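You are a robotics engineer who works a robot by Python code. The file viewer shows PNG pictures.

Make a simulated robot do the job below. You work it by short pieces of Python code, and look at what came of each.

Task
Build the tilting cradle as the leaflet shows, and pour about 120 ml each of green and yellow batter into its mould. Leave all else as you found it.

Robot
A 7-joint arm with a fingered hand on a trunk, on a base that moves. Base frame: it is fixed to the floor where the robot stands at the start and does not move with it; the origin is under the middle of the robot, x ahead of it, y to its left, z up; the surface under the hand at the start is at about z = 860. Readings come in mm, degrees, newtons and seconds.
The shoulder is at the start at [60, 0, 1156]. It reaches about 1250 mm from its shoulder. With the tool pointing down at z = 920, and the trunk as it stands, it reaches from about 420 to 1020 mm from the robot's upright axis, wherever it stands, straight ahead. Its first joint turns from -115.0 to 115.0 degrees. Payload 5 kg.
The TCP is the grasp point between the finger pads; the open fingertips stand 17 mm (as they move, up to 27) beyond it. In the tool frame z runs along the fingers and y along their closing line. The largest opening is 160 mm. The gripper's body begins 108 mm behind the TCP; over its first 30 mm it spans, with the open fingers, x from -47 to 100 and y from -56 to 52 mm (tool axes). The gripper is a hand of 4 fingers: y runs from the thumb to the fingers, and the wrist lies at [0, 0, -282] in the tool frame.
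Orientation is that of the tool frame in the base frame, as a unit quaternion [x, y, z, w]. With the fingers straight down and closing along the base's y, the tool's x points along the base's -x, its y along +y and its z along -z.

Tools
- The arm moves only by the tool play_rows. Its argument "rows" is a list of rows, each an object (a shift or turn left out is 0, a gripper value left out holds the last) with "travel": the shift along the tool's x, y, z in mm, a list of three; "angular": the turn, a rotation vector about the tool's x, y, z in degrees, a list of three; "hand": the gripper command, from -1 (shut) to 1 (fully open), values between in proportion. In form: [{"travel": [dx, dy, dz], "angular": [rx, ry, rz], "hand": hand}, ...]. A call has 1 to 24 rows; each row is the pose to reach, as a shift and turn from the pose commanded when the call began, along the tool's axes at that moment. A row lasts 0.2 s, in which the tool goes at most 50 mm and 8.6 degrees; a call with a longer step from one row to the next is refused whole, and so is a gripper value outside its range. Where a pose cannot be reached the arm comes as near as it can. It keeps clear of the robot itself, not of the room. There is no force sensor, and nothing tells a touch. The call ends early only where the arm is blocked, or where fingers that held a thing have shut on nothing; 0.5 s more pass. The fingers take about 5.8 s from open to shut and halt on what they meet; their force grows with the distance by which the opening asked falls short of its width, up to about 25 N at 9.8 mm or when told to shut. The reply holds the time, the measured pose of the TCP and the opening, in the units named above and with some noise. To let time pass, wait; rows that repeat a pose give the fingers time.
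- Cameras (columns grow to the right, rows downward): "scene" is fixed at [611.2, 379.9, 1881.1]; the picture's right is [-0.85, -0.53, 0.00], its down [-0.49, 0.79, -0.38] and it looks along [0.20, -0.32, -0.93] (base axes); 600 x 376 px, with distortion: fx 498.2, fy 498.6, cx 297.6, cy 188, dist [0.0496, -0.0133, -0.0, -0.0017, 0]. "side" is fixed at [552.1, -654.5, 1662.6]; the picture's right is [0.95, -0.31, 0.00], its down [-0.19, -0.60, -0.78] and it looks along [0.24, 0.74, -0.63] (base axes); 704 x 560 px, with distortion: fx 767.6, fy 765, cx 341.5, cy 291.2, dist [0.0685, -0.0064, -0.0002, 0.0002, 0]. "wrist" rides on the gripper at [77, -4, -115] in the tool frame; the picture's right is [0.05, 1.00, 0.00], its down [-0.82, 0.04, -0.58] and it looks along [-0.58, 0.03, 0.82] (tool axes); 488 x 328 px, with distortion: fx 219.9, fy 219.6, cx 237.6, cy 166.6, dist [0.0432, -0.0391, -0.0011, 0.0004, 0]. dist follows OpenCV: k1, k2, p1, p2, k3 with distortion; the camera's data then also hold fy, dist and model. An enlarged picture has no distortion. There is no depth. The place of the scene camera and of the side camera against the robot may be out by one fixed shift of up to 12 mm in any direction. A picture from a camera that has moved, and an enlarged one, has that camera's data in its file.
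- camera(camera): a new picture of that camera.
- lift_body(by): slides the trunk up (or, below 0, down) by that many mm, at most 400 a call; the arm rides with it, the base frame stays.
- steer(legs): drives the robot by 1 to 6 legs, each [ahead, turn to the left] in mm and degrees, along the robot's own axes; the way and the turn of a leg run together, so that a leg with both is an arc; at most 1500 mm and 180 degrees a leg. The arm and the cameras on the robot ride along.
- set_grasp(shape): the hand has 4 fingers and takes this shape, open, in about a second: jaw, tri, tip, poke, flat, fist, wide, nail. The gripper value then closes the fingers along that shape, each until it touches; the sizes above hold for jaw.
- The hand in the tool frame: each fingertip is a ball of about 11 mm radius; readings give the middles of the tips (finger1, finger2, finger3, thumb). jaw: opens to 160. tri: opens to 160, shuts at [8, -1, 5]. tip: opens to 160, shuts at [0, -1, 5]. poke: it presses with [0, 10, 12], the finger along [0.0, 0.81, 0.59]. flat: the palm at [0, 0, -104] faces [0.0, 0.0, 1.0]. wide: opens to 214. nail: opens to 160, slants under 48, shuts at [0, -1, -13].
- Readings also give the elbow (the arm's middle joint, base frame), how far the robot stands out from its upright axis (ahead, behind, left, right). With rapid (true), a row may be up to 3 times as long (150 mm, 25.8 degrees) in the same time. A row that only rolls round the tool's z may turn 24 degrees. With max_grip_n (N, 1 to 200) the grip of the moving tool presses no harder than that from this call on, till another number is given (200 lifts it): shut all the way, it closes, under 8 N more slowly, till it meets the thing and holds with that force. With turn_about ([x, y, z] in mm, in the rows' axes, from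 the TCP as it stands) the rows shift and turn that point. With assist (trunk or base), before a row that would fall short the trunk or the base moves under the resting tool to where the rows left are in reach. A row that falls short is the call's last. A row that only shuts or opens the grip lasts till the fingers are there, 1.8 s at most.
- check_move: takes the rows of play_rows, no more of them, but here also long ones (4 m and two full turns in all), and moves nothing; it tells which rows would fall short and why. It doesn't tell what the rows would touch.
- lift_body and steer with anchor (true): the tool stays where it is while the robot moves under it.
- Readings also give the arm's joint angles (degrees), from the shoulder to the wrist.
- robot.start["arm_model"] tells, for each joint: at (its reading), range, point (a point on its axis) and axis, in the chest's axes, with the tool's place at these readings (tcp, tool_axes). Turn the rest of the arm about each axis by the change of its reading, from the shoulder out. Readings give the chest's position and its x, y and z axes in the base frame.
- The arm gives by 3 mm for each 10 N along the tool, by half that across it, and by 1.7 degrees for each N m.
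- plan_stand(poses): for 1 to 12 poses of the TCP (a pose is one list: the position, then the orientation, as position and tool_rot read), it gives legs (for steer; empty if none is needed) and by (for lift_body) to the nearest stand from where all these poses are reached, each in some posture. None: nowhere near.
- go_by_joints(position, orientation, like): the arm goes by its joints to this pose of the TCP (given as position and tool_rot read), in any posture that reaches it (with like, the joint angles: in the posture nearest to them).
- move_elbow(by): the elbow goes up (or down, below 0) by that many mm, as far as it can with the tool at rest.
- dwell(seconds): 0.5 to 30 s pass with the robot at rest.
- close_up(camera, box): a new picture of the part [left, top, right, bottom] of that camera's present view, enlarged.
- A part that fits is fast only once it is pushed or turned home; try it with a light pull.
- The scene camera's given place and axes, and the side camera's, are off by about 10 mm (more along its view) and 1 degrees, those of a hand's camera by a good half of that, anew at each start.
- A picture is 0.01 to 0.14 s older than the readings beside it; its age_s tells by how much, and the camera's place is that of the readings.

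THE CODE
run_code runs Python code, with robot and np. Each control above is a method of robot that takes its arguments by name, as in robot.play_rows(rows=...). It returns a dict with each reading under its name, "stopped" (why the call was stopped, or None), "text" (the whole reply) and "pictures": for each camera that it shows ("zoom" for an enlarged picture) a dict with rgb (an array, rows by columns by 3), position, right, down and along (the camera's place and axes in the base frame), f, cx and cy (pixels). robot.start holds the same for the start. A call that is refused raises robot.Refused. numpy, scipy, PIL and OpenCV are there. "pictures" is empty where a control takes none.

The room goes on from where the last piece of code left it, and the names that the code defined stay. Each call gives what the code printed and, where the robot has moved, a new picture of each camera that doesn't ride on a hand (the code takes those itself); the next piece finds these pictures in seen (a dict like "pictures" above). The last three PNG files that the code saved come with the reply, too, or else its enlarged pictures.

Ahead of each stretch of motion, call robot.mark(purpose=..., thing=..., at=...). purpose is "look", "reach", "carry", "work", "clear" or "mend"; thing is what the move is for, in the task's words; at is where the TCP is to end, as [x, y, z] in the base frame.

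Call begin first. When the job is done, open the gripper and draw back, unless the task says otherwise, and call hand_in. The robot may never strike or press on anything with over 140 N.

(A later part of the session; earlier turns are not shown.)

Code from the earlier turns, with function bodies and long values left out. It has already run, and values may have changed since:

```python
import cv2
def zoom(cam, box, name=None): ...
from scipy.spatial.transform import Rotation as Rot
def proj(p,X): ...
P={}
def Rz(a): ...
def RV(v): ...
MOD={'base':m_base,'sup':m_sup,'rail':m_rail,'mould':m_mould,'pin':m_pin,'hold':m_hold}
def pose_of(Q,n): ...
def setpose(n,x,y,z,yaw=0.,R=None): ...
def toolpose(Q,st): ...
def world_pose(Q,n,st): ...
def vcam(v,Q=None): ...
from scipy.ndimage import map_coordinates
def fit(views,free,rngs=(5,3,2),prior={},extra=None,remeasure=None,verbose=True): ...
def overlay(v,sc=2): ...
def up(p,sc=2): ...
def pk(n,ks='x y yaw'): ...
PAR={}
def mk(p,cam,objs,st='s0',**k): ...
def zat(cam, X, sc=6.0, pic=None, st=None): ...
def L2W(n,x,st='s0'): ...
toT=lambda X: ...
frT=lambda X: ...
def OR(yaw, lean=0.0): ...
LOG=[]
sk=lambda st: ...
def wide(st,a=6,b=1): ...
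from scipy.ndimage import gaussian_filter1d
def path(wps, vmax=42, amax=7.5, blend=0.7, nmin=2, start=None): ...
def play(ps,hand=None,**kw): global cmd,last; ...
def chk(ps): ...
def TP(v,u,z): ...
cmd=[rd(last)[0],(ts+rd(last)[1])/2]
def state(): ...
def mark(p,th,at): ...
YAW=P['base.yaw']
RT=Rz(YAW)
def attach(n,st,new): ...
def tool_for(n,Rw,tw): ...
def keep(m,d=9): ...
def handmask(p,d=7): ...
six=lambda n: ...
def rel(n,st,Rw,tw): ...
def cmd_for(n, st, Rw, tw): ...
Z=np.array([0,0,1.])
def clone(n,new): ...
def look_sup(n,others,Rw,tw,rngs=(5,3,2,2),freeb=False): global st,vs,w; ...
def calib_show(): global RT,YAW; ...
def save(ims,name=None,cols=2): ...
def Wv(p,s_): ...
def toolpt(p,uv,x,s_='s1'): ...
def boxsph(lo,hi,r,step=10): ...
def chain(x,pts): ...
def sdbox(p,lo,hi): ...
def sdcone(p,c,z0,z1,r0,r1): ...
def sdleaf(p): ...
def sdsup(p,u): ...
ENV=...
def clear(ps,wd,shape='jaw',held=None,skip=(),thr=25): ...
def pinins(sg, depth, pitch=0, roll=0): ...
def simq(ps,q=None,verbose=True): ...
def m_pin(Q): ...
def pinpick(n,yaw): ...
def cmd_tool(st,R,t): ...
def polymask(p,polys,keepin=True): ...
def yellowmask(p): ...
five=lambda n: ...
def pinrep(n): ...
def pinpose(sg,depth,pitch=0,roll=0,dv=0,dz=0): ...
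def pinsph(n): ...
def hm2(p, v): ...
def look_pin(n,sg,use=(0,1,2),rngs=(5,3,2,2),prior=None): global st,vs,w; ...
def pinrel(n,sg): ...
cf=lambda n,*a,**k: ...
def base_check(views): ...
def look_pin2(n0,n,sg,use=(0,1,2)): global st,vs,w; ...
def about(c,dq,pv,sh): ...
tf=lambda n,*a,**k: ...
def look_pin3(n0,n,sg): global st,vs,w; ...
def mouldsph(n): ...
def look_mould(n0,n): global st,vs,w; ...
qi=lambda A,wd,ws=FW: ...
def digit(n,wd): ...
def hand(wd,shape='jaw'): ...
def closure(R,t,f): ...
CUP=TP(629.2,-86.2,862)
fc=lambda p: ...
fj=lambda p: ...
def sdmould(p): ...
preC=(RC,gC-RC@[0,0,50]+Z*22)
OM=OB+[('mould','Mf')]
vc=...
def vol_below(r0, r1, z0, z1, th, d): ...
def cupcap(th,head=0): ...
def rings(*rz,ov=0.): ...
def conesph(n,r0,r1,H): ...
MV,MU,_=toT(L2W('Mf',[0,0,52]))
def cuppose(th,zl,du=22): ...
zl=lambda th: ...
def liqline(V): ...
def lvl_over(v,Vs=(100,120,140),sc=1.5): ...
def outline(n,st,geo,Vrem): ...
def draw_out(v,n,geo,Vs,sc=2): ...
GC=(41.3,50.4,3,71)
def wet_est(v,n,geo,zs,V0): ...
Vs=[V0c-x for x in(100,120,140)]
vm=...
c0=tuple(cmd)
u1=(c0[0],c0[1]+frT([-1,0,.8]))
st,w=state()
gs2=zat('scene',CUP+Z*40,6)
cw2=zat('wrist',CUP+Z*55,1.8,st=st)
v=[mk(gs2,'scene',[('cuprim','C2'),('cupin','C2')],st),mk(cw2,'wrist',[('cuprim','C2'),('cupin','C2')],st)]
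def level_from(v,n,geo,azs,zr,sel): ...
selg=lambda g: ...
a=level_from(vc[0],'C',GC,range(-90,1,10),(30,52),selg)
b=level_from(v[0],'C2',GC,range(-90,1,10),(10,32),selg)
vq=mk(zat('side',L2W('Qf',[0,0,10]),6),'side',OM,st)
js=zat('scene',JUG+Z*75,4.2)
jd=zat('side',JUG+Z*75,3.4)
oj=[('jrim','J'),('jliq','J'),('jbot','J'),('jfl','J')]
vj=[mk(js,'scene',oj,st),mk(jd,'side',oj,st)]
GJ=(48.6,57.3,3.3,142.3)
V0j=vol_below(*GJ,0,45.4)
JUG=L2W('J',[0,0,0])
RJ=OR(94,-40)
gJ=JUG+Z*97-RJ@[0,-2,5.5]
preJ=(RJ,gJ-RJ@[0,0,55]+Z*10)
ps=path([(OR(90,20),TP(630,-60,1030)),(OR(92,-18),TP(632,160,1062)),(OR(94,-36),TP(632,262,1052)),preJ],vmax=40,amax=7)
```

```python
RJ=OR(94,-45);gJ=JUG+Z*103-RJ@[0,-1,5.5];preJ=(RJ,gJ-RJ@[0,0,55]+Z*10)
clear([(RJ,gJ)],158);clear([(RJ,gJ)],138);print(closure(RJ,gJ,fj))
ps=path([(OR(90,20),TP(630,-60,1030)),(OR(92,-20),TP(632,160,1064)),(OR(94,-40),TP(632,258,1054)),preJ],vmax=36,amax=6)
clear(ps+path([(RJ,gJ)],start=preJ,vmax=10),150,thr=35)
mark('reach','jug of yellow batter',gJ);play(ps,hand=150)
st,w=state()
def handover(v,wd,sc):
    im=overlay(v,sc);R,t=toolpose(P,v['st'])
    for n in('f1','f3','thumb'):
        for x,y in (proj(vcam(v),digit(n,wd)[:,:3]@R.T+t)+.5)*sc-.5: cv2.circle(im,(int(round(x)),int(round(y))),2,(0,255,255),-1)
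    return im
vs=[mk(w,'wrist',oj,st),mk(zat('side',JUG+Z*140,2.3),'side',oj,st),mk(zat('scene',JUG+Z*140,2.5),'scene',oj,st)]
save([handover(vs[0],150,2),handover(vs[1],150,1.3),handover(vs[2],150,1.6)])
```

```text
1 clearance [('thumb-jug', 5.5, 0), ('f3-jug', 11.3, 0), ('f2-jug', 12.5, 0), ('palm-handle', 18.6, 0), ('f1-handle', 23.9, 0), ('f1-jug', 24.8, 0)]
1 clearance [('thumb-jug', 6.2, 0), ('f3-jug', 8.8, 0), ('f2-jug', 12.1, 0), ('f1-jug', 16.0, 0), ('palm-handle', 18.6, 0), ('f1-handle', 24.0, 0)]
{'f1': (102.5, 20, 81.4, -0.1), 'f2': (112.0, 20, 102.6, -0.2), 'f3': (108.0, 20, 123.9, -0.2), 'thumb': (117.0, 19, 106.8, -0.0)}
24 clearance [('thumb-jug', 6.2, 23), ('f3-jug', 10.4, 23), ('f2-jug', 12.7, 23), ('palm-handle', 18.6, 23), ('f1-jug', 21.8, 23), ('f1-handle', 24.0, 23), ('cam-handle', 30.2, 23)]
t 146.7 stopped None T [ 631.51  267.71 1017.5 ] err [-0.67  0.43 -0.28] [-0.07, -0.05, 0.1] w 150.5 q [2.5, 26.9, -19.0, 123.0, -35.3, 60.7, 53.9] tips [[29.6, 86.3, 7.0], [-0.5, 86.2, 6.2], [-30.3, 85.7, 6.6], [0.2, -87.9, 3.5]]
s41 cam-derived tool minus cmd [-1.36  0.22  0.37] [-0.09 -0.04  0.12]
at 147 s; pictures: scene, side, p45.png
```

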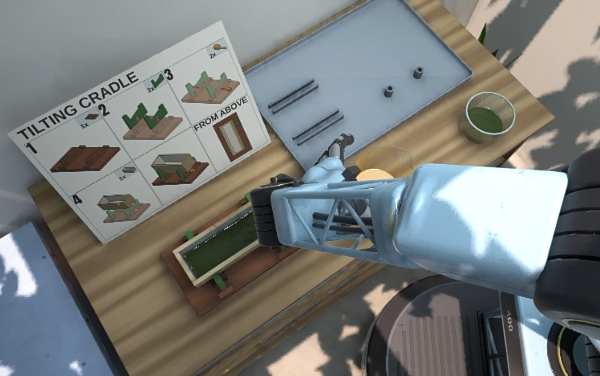

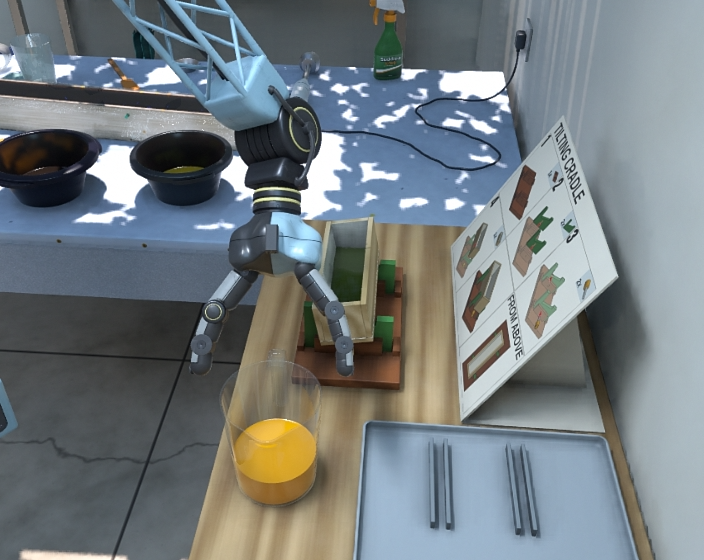

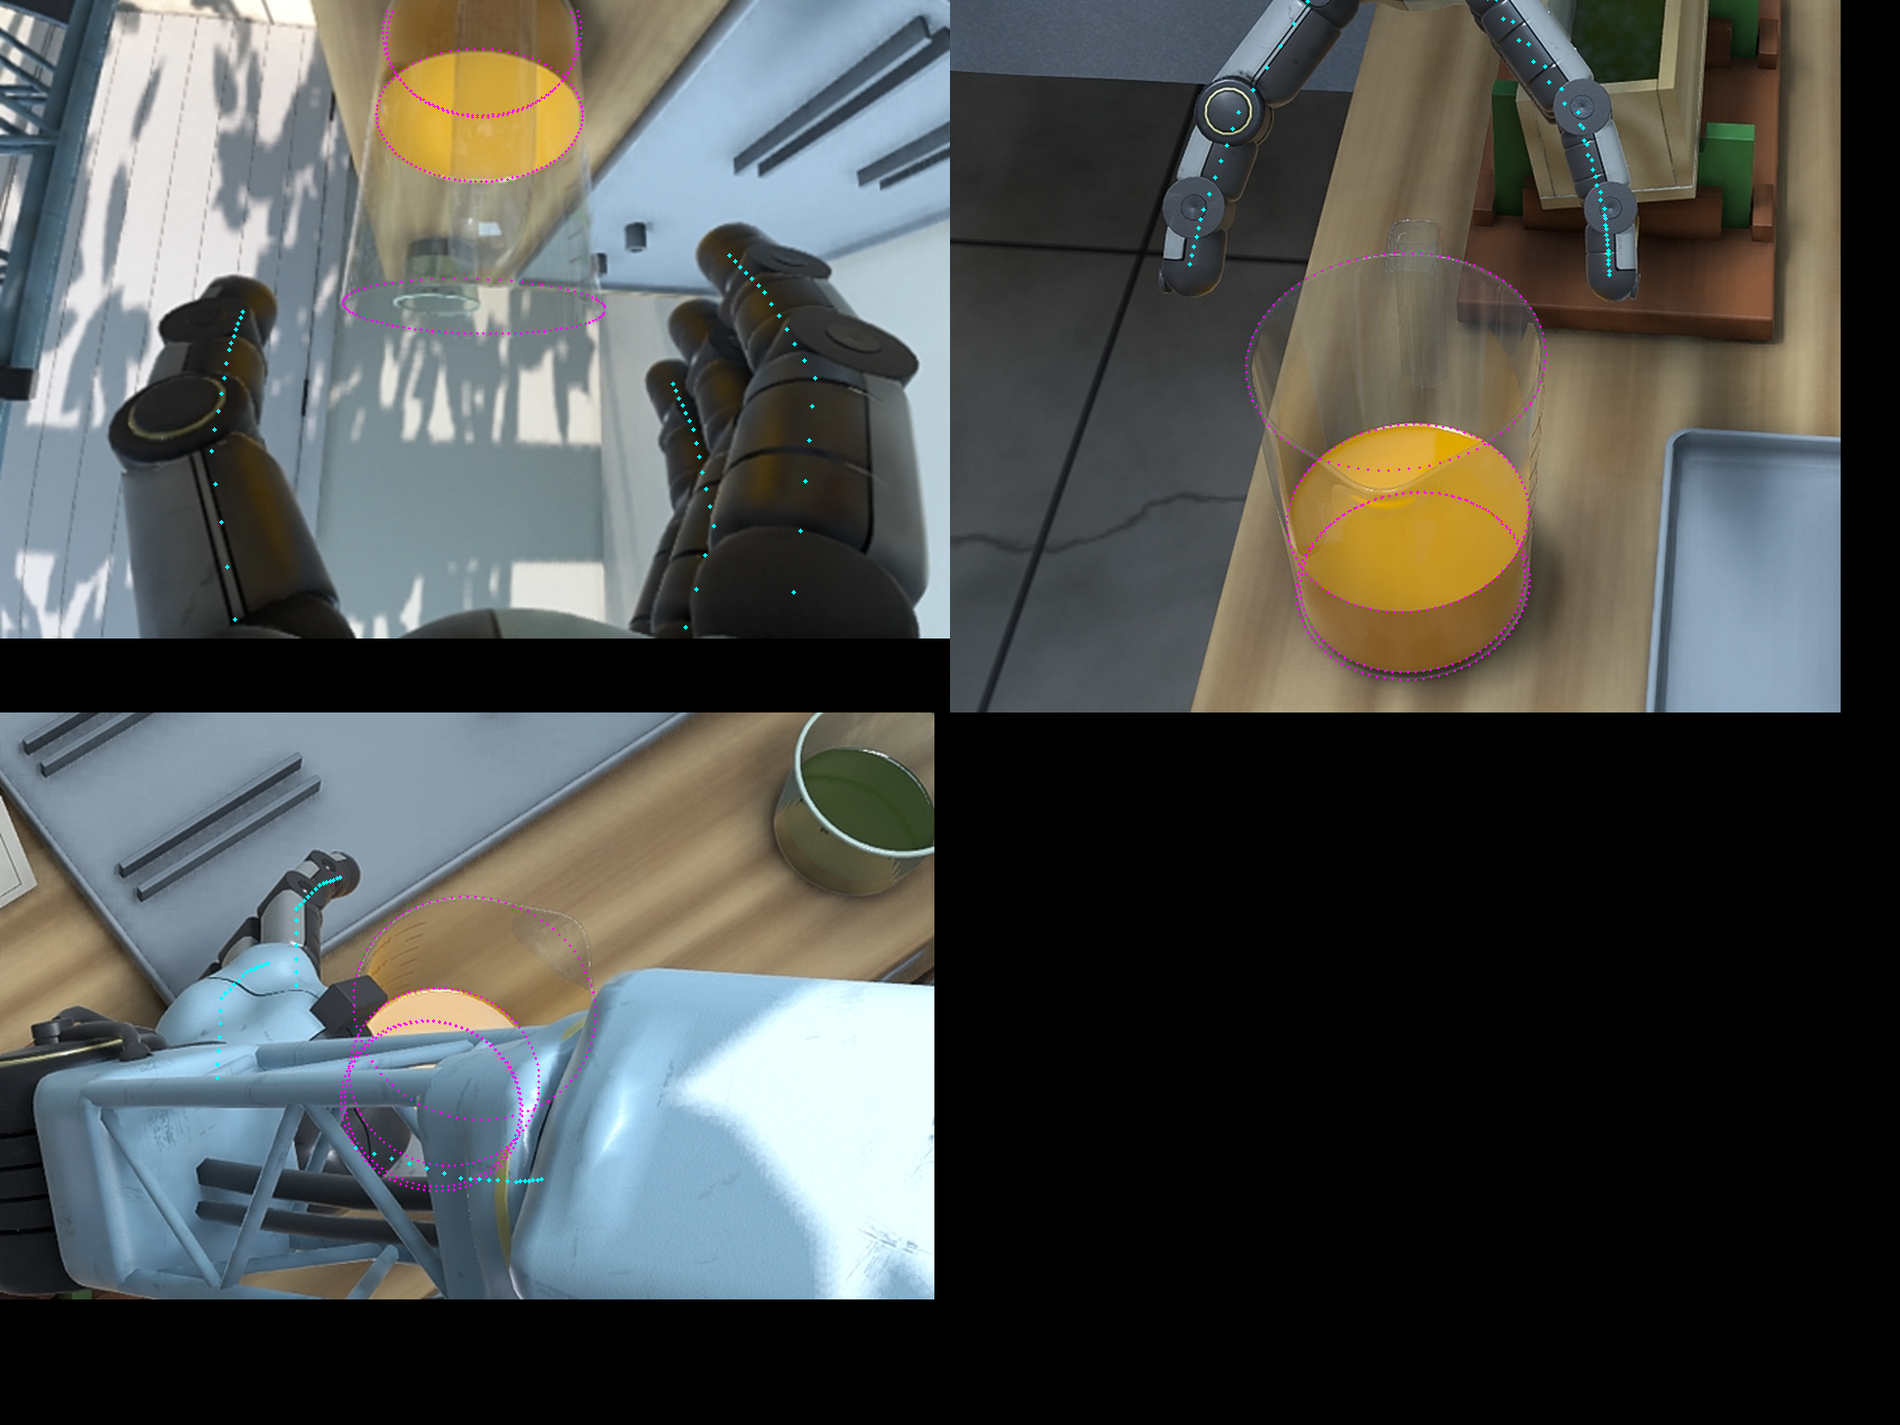

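```python
vj0=mk(zoom('wrist',[175,0,320,105]),'wrist',[('jliq','J')],st)
gJ=JUG+Z*103-RJ@[0,-2.3,5.5]+frT([.8,0,0])
ps=path([(RJ,gJ)],vmax=22)
r=play(ps+[ps[-1]],hand=[140]*(len(ps)-2)+[128,128,50],max_grip_n=14)
assert 90<r['gripper_width']<116
cJ=tuple(cmd);st,w=state();attach('J',st,'Jh');wa=mk(w,'wrist',oj,st)
mark('carry','jug of yellow batter',TP(701,600,1100))
play(path([(cJ[0],cJ[1]+Z*30)],vmax=14))
st,w=state();ojh=[(k,'Jh') for k,n in oj];c_=L2W('Jh',[0,0,80],st)
vs=[mk(w,'wrist',ojh,st),mk(zat('side',c_,3),'side',ojh,st),mk(zat('scene',c_,3.5),'scene',ojh,st)]
save([overlay(wa,2),overlay(vs[0],2),overlay(vs[1],1.3),overlay(vs[2],1.6)])
```

```text
t 149.6 stopped None T [636.09 228.98 969.1 ] err [-0.9   0.41  0.21] [0.11, -0.04, 0.03] w 101.3 q [4.6, 31.1, -20.8, 126.0, -38.1, 52.7, 56.0] tips [[29.8, 55.8, 6.5], [0.6, 62.5, 6.6], [-29.4, 59.6, 6.4], [0.5, -71.6, 4.1]]
s42 cam-derived tool minus cmd [-0.89  0.52 -0.27] [ 0.02 -0.15  0.11]
t 150.8 stopped None T [635.99 228.18 999.3 ] err [-0.99 -0.39  0.41] [0.11, -0.04, 0.03] w 101.3 q [4.3, 27.7, -21.2, 125.8, -37.7, 55.7, 53.8] tips [[29.8, 55.8, 6.5], [0.6, 62.5, 6.6], [-29.4, 59.6, 6.4], [0.5, -71.6, 4.1]]
s43 cam-derived tool minus cmd [0.18 0.24 0.05] [ 0.05 -0.1   0.11]
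at 151 s; pictures: scene, side, p46.png
```

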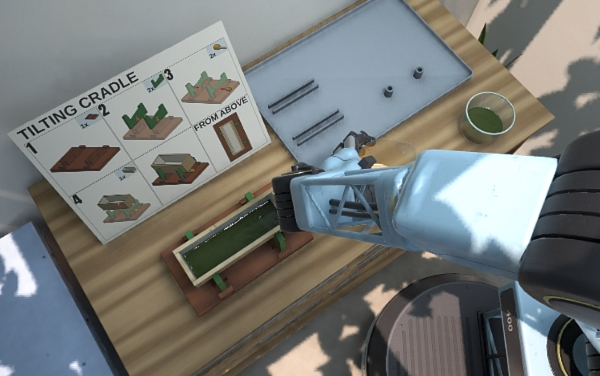

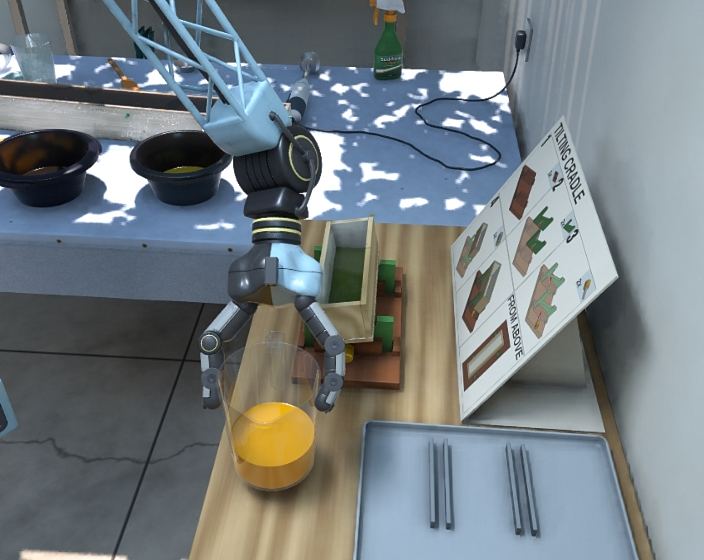

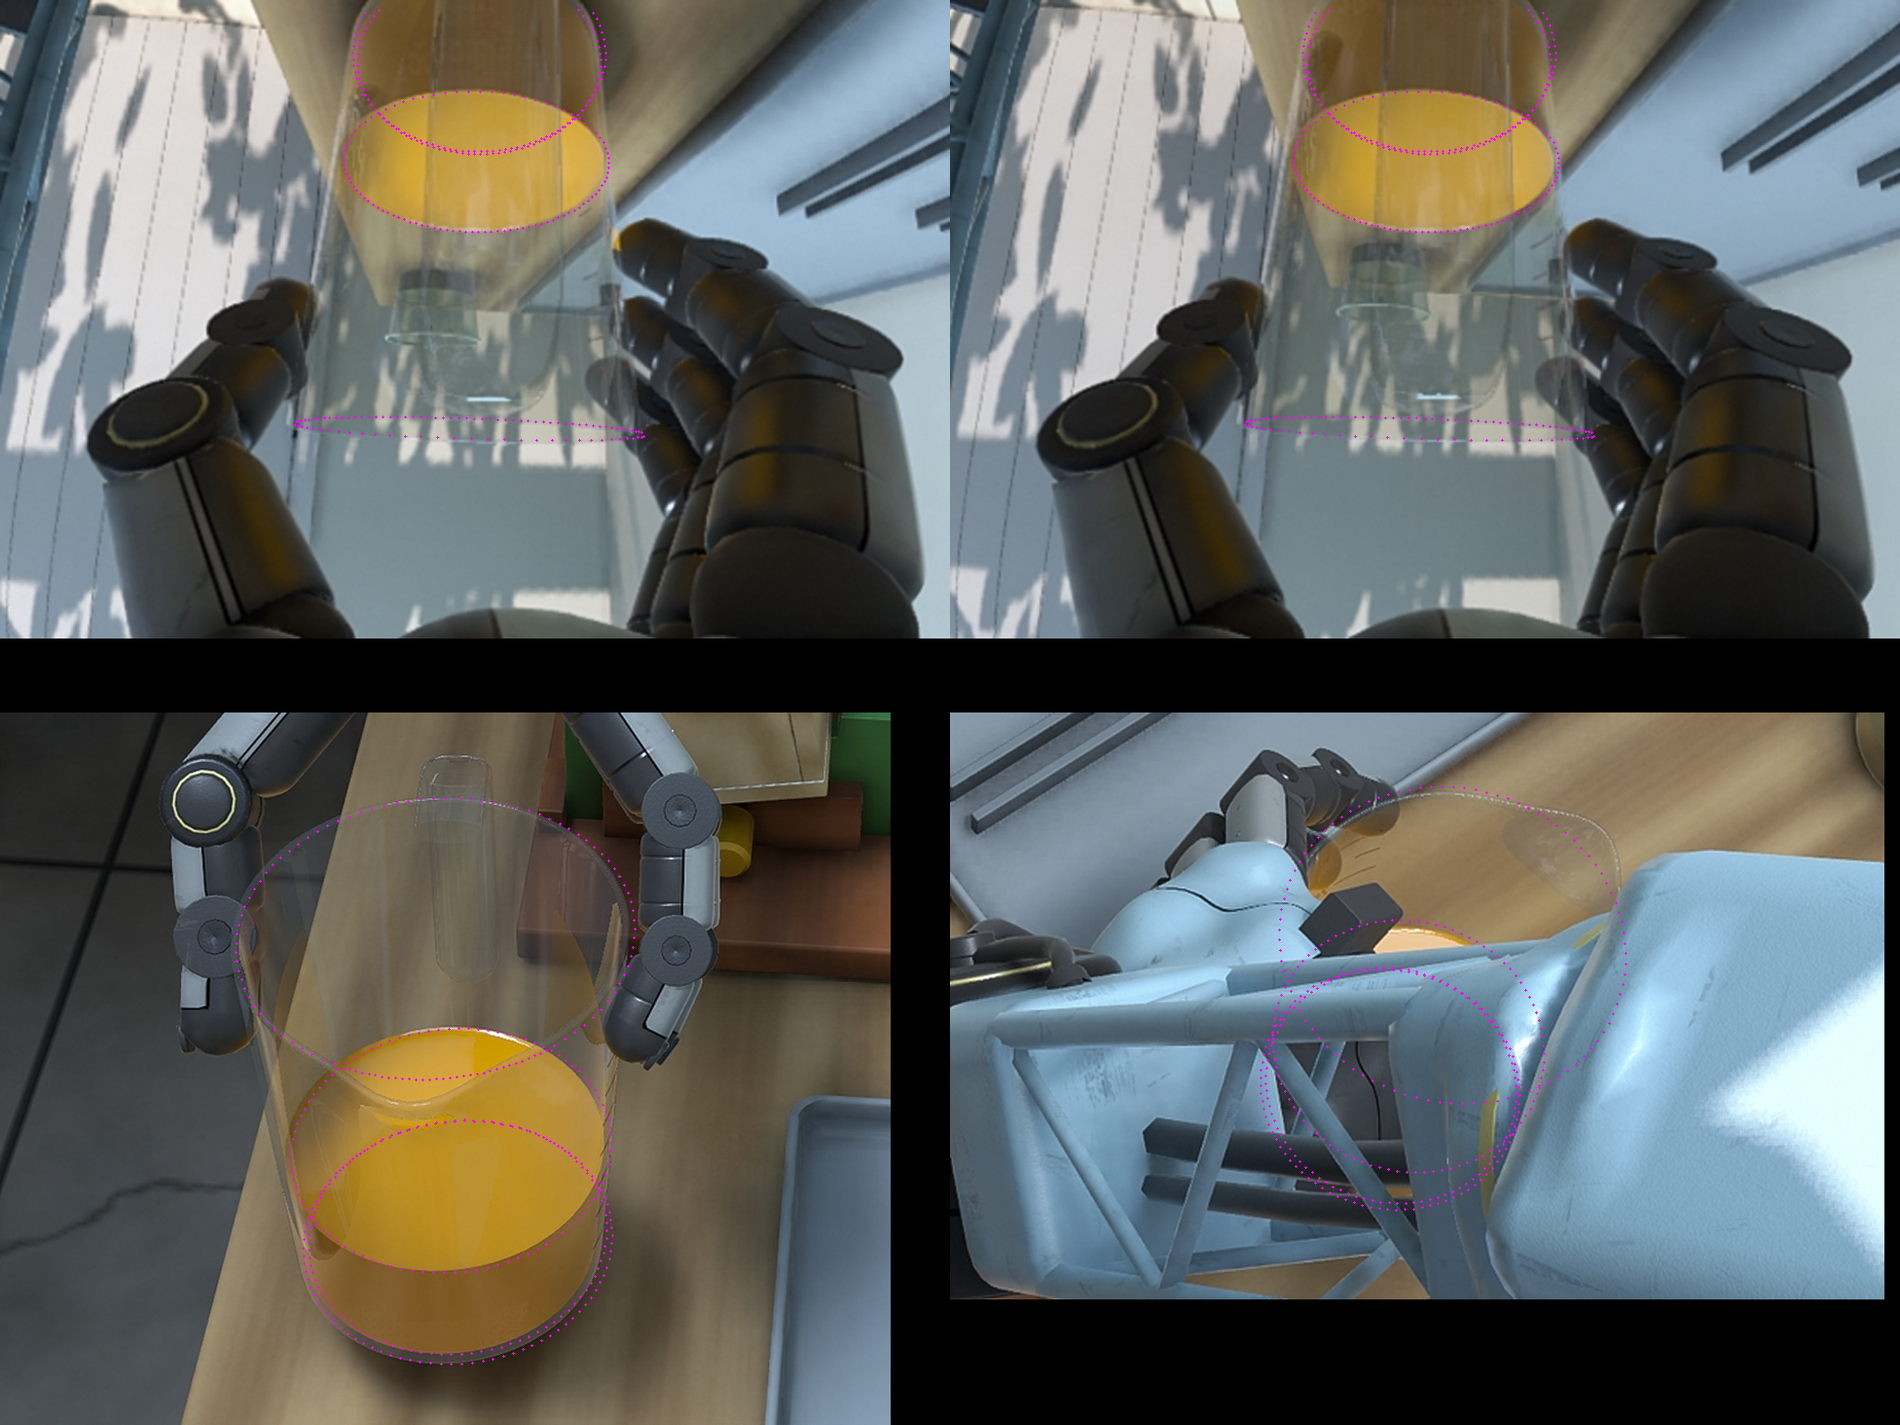

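```python
import inspect
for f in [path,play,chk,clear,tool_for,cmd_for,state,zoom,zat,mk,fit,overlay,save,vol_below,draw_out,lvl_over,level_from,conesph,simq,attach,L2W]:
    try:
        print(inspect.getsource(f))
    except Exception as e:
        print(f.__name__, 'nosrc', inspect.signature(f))
print({k:round(v,2) for k,v in P.items() if k.startswith('J') or k.startswith('j') or k.startswith('Mf')})
print(cmd[1], toT(cmd[1]))
print(ENV.keys() if isinstance(ENV,dict) else [e[0] for e in ENV])
print(MV,MU)
```

```text
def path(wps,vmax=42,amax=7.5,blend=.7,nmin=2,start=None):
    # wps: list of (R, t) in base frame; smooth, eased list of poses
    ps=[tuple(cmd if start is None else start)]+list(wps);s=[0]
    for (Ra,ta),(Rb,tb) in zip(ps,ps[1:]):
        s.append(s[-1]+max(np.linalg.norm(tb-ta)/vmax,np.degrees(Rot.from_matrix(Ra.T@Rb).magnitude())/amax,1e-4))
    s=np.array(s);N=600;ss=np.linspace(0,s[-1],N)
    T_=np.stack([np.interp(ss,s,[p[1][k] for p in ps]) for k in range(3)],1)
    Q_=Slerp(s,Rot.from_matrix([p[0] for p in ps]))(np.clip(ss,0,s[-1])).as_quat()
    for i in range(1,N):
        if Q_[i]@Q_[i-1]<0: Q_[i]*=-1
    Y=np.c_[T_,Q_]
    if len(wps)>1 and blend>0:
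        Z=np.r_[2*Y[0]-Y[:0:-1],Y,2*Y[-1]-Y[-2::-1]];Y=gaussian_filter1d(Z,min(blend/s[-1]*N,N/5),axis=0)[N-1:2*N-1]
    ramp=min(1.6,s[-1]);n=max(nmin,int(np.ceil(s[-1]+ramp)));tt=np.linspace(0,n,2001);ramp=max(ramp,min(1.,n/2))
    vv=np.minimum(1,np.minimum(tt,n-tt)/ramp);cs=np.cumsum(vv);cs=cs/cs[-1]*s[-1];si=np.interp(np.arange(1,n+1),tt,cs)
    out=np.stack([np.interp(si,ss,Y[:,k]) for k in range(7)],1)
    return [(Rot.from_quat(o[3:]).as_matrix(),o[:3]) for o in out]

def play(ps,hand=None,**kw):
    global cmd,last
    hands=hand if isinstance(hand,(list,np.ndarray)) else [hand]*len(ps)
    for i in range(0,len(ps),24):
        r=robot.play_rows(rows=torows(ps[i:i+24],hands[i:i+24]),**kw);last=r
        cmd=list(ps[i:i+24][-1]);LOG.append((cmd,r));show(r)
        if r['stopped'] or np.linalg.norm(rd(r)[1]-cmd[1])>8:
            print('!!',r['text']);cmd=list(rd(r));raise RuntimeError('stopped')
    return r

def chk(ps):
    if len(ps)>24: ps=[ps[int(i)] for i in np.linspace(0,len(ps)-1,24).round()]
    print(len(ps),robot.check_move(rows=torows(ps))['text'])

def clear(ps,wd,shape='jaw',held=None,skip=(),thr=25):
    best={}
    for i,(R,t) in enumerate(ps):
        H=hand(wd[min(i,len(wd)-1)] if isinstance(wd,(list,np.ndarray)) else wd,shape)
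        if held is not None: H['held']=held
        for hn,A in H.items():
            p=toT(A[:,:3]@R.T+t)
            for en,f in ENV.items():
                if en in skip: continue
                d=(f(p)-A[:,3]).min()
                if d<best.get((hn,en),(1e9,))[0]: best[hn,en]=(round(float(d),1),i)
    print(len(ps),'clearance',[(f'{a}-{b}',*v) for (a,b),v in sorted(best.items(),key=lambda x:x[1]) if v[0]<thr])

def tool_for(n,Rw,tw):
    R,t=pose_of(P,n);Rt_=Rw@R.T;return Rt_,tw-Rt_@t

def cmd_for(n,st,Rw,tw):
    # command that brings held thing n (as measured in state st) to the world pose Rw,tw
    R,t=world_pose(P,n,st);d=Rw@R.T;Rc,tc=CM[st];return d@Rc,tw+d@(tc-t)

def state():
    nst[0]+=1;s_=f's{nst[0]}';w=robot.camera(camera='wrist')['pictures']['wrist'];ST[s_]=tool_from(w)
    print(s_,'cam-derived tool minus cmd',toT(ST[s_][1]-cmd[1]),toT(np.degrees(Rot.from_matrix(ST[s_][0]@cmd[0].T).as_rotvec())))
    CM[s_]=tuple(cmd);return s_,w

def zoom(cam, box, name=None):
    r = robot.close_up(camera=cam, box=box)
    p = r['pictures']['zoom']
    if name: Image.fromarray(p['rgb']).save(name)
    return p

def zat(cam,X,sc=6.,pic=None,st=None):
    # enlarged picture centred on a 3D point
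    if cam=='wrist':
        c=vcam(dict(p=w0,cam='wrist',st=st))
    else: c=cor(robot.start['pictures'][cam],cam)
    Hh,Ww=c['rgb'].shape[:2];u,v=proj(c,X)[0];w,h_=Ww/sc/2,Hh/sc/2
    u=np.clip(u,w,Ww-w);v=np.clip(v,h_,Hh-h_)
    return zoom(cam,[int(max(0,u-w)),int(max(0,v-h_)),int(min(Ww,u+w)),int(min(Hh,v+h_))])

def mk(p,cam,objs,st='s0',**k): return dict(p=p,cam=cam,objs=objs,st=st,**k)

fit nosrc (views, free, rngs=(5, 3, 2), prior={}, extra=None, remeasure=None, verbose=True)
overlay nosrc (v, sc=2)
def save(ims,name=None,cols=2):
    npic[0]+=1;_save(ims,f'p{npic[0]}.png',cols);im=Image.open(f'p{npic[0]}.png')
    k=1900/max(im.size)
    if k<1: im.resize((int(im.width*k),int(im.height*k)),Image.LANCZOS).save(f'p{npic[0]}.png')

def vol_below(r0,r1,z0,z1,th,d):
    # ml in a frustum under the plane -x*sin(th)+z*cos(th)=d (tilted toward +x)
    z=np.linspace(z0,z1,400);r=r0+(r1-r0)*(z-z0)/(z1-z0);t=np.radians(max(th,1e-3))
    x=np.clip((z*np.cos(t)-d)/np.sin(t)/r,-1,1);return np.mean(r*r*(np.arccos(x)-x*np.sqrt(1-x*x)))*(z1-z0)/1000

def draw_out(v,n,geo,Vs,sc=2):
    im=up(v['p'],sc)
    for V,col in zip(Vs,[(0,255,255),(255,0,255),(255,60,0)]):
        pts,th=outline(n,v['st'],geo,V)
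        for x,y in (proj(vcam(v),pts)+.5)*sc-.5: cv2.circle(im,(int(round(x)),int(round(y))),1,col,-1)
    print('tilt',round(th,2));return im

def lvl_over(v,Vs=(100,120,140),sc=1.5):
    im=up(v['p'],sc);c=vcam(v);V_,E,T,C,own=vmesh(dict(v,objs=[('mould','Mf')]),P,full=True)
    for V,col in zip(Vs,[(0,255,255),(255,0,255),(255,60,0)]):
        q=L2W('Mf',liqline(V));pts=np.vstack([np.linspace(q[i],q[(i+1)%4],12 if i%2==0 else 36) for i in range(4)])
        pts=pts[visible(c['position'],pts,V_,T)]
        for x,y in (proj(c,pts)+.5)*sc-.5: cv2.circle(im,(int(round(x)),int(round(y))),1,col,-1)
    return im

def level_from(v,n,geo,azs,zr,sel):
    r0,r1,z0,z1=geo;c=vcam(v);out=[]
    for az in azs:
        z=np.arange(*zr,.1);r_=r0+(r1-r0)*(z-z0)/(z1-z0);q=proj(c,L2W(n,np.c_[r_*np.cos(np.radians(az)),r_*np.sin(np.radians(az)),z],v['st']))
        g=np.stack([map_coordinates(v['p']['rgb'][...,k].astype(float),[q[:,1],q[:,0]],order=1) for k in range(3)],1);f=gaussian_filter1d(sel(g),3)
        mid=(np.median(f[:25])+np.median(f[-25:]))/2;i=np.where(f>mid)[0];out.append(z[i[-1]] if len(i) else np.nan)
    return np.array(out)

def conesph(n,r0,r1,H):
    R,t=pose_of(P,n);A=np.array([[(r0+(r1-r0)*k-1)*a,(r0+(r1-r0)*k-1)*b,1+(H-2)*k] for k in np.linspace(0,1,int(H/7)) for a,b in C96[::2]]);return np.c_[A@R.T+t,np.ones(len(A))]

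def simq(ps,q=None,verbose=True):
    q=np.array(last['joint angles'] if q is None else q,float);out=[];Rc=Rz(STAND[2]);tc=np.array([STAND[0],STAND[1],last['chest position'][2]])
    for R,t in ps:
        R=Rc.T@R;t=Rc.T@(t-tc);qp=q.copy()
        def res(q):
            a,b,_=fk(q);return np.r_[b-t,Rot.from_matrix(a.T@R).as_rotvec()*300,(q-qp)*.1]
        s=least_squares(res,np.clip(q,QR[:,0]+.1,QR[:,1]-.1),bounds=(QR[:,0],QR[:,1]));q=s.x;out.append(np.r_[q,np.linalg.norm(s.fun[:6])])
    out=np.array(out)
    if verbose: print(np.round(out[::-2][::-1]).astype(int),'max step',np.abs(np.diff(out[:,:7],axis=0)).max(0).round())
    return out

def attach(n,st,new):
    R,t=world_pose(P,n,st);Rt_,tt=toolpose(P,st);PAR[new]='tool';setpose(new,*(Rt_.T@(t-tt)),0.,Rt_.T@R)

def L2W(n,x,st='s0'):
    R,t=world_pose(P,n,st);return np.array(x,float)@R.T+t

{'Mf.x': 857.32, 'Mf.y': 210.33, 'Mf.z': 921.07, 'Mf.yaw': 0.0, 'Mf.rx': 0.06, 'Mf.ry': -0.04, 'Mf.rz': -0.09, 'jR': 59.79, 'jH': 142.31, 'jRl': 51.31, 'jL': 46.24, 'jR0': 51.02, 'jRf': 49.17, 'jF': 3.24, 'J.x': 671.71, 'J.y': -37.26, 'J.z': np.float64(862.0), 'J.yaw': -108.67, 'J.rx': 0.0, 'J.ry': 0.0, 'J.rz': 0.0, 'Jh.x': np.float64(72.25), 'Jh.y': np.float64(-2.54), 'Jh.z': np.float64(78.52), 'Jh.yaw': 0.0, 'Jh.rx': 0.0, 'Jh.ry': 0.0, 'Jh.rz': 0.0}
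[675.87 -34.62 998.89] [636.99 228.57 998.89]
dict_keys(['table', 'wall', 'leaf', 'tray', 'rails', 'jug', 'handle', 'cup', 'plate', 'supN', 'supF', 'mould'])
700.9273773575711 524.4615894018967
at 151 s; pictures: none, as the robot has not moved
```

```python
print(st,[(v['cam'],v['st'],v['objs']) for v in vs])
Pbak=dict(P)
print(pose_of(P,'Jh'))
fit(vs,['Jh.x','Jh.y','Jh.z'],rngs=(5,3,2))
print(pose_of(P,'Jh'))
Rw,tw=world_pose(P,'Jh',st);print(toT(tw),np.degrees(Rot.from_matrix(RT.T@Rw).as_rotvec()))
save([overlay(v,1.5) for v in vs],cols=2)
a=robot.camera(camera='side')['pictures']['side'];b=robot.camera(camera='scene')['pictures']['scene']
save([up(a,1.6)],cols=1);save([up(b,2)],cols=1)
```

```text
s43 [('wrist', 's43', [('jrim', 'Jh'), ('jliq', 'Jh'), ('jbot', 'Jh'), ('jfl', 'Jh')]), ('side', 's43', [('jrim', 'Jh'), ('jliq', 'Jh'), ('jbot', 'Jh'), ('jfl', 'Jh')]), ('scene', 's43', [('jrim', 'Jh'), ('jliq', 'Jh'), ('jbot', 'Jh'), ('jfl', 'Jh')])]
(array([[-0.71,  0.  , -0.71],
       [-0.  ,  1.  ,  0.  ],
       [ 0.71,  0.  , -0.71]]), array([72.25, -2.54, 78.52]))
views [(210, 0.5), (274, 0.47), (149, 0.9)]
Jh.x=72.48(0.14); Jh.y=-4.67(0.09); Jh.z=78.12(0.08)
(array([[-0.71,  0.  , -0.71],
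       [-0.  ,  1.  ,  0.  ],
       [ 0.71,  0.  , -0.71]]), array([72.48, -4.67, 78.12]))
[632.98 224.58 892.45] [ -0.02   0.06 -86.  ]
at 151 s; pictures: p47.png, p48.png, p49.png
```

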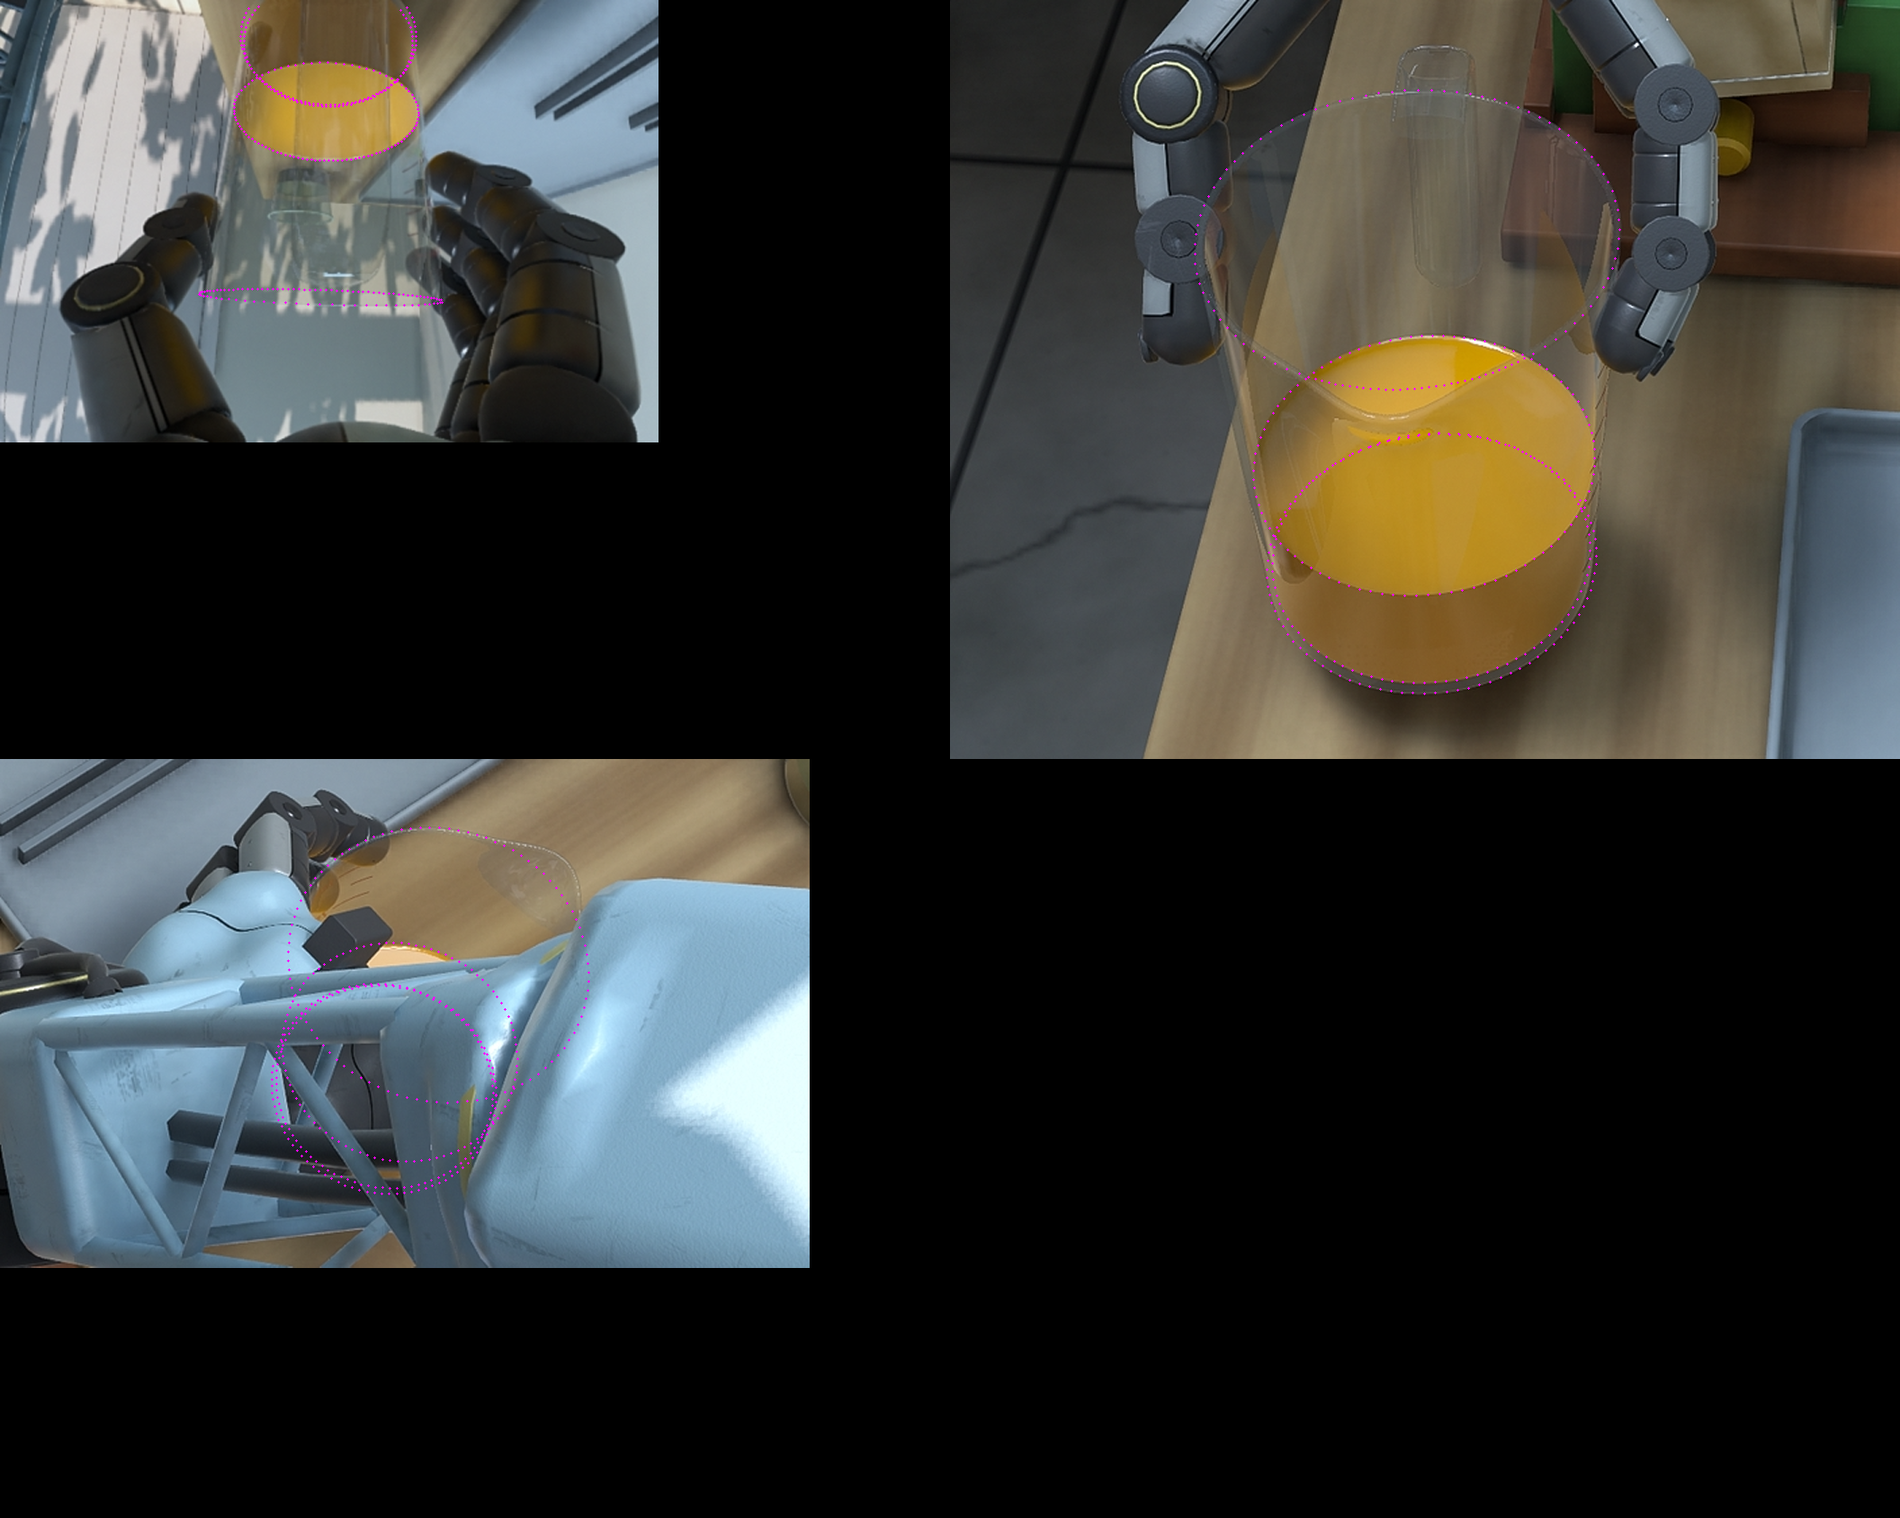

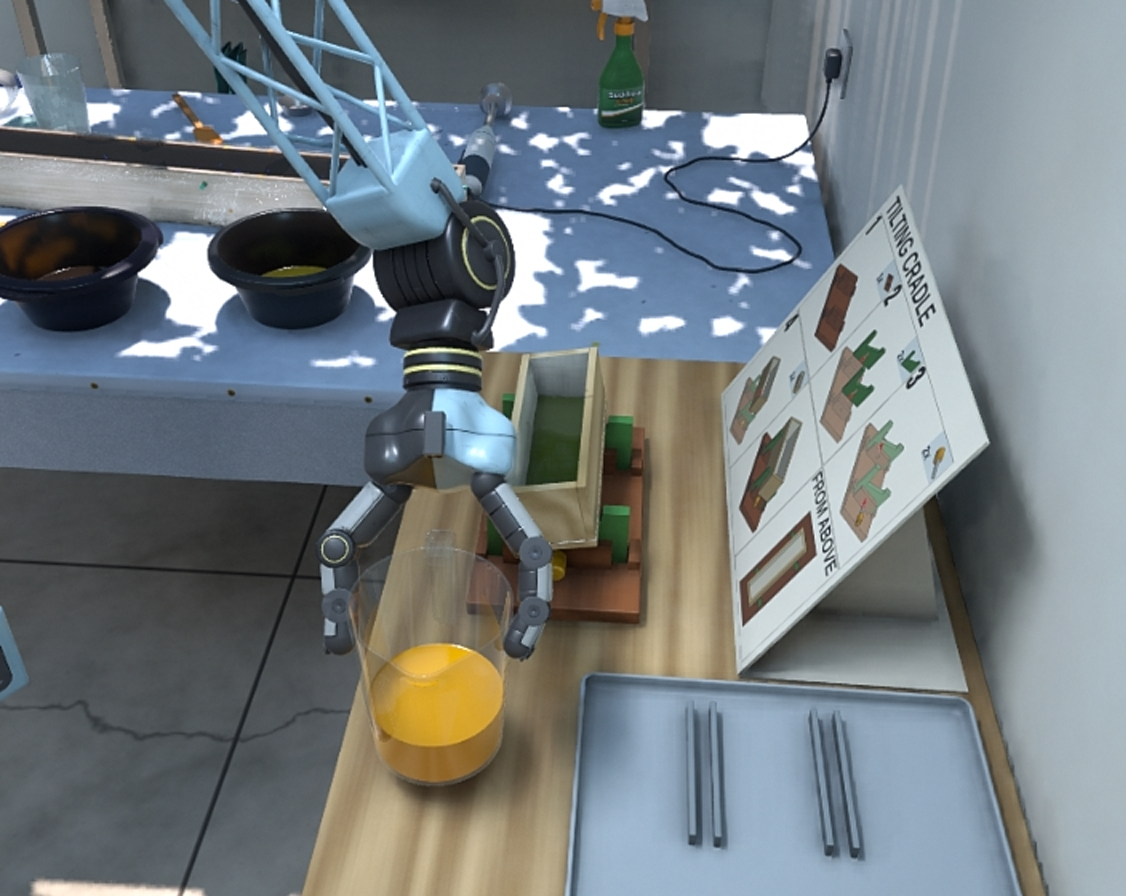

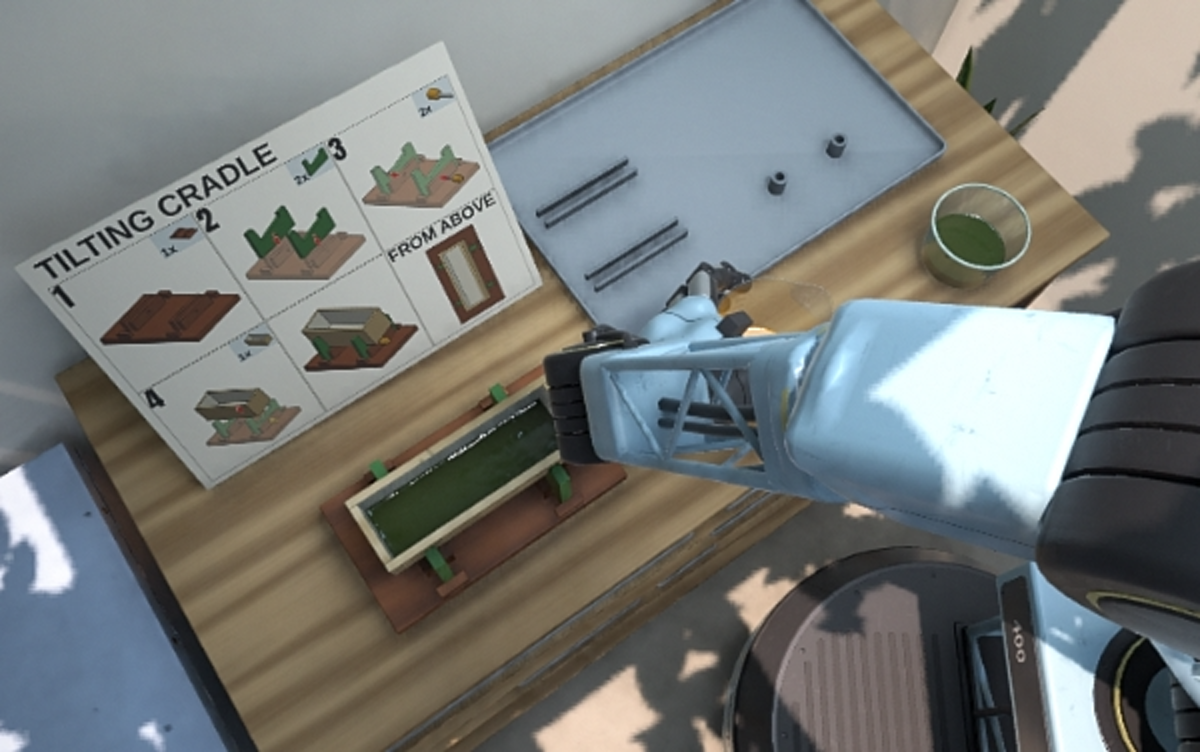

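```python
def JP(th,du,zl,dv=0,yaw=-90):
    R=RT@Rz(yaw)@RV([0,th,0]);return tool_for('Jh',R,TP(MV+dv,MU+du,zl)-R@np.array([70,0,142.]))
HJ=conesph('Jh',51.4,59.8,142.5)
def mind(p,ens=('mould','supN','supF','plate','leaf','table')):
    R,t=p;H=hand(101.3,'jaw');H['held']=HJ;o={}
    for hn,A in H.items():
        q=toT(A[:,:3]@R.T+t)
        for en in ens: o[hn+'-'+en]=float((ENV[en](q)-A[:,3]).min())
    k=min(o,key=o.get);return k,round(o[k],1)
print(np.round(toT(L2W('Mf',liqline(122))),1))
print({k:round(v,2) for k,v in P.items() if k.startswith('m')})
for du in (-10,10,25,40,55):
    row=[]
    for th in (45,52,56,60,64,68,72):
        for zl in range(1000,1130,2):
            k,d=mind(JP(th,du,zl))
            if d>=9: break
        row.append((th,zl,k))
    print(du,row)
# what was used for green
for c,r in LOG[-22:]:
    print(round(r['time'],1) if 'time' in r else '',np.round(toT(c[1]),1),np.round(toT(c[0][:,2]),2))
print([k for k in PAR if k[0] in 'CGK'])
```

```text
[[676.3 422.  937.9]
 [737.8 422.  938. ]
 [737.7 627.1 938.2]
 [676.1 627.  938.2]]
{'mW': 75.85, 'mL': 220.0, 'mH': 69.21, 'mw': 7.61, 'mw2': 7.47, 'mf': 7.35}
-10 [(45, 1088, 'held-mould'), (52, 1072, 'held-mould'), (56, 1060, 'held-mould'), (60, 1050, 'held-mould'), (64, 1040, 'held-mould'), (68, 1032, 'held-mould'), (72, 1022, 'held-mould')]
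10 [(45, 1078, 'held-mould'), (52, 1060, 'held-mould'), (56, 1050, 'held-mould'), (60, 1040, 'held-mould'), (64, 1032, 'held-mould'), (68, 1024, 'held-mould'), (72, 1016, 'held-mould')]
25 [(45, 1066, 'held-mould'), (52, 1048, 'held-mould'), (56, 1040, 'held-mould'), (60, 1032, 'held-mould'), (64, 1026, 'held-mould'), (68, 1020, 'held-mould'), (72, 1012, 'held-mould')]
40 [(45, 1052, 'held-mould'), (52, 1038, 'held-mould'), (56, 1032, 'held-mould'), (60, 1026, 'held-mould'), (64, 1020, 'held-mould'), (68, 1014, 'held-mould'), (72, 1008, 'held-mould')]
55 [(45, 1038, 'held-mould'), (52, 1028, 'held-mould'), (56, 1022, 'held-mould'), (60, 1018, 'held-mould'), (64, 1014, 'held-mould'), (68, 1008, 'held-mould'), (72, 1004, 'held-mould')]
 [709.4 379.7 897.9] [-0.    0.42 -0.91]
 [709.4 388.2 898.3] [-0.    0.42 -0.91]
 [709.6 424.2 898.1] [-0.    0.42 -0.91]
 [709.6 419.5 898.1] [-0.    0.42 -0.91]
 [709.6 424.2 897.9] [-0.    0.42 -0.91]
 [ 755.  365. 1035.] [ 0.    0.14 -0.99]
 [960.4 -18.2 913.1] [ 0.  0. -1.]
 [705.8 524.1 991.3] [ 0.18  0.01 -0.98]
 [703. 523. 965.] [ 0.18 -0.01 -0.98]
 [ 692.2  522.9 1026. ] [ 0.18 -0.01 -0.98]
 [ 629.2 -117.7  967.1] [ 0.    0.57 -0.82]
 [630.8 -89.2 903.9] [-0.    0.57 -0.82]
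 [636.8 -86.2 933.9] [-0.    0.57 -0.82]
 [ 703.8  486.1 1058.6] [ 0.01  0.28 -0.96]
 [ 703.8  488.3 1058.3] [ 0.01 -0.2  -0.98]
 [ 703.8  490.2 1057.3] [ 0.01 -0.29 -0.96]
 [ 703.8  472.3 1052.4] [ 0.01  0.56 -0.83]
 [633.2 -89.  903.2] [ 0.01  0.56 -0.83]
 [ 629.2 -117.7  967.1] [-0.    0.57 -0.82]
 [ 632.2  267.3 1017.8] [ 0.05 -0.71 -0.71]
 [637.  228.6 968.9] [ 0.05 -0.71 -0.71]
 [637.  228.6 998.9] [ 0.05 -0.71 -0.71]
['Ch', 'C2']
at 151 s; pictures: none, as the robot has not moved
```

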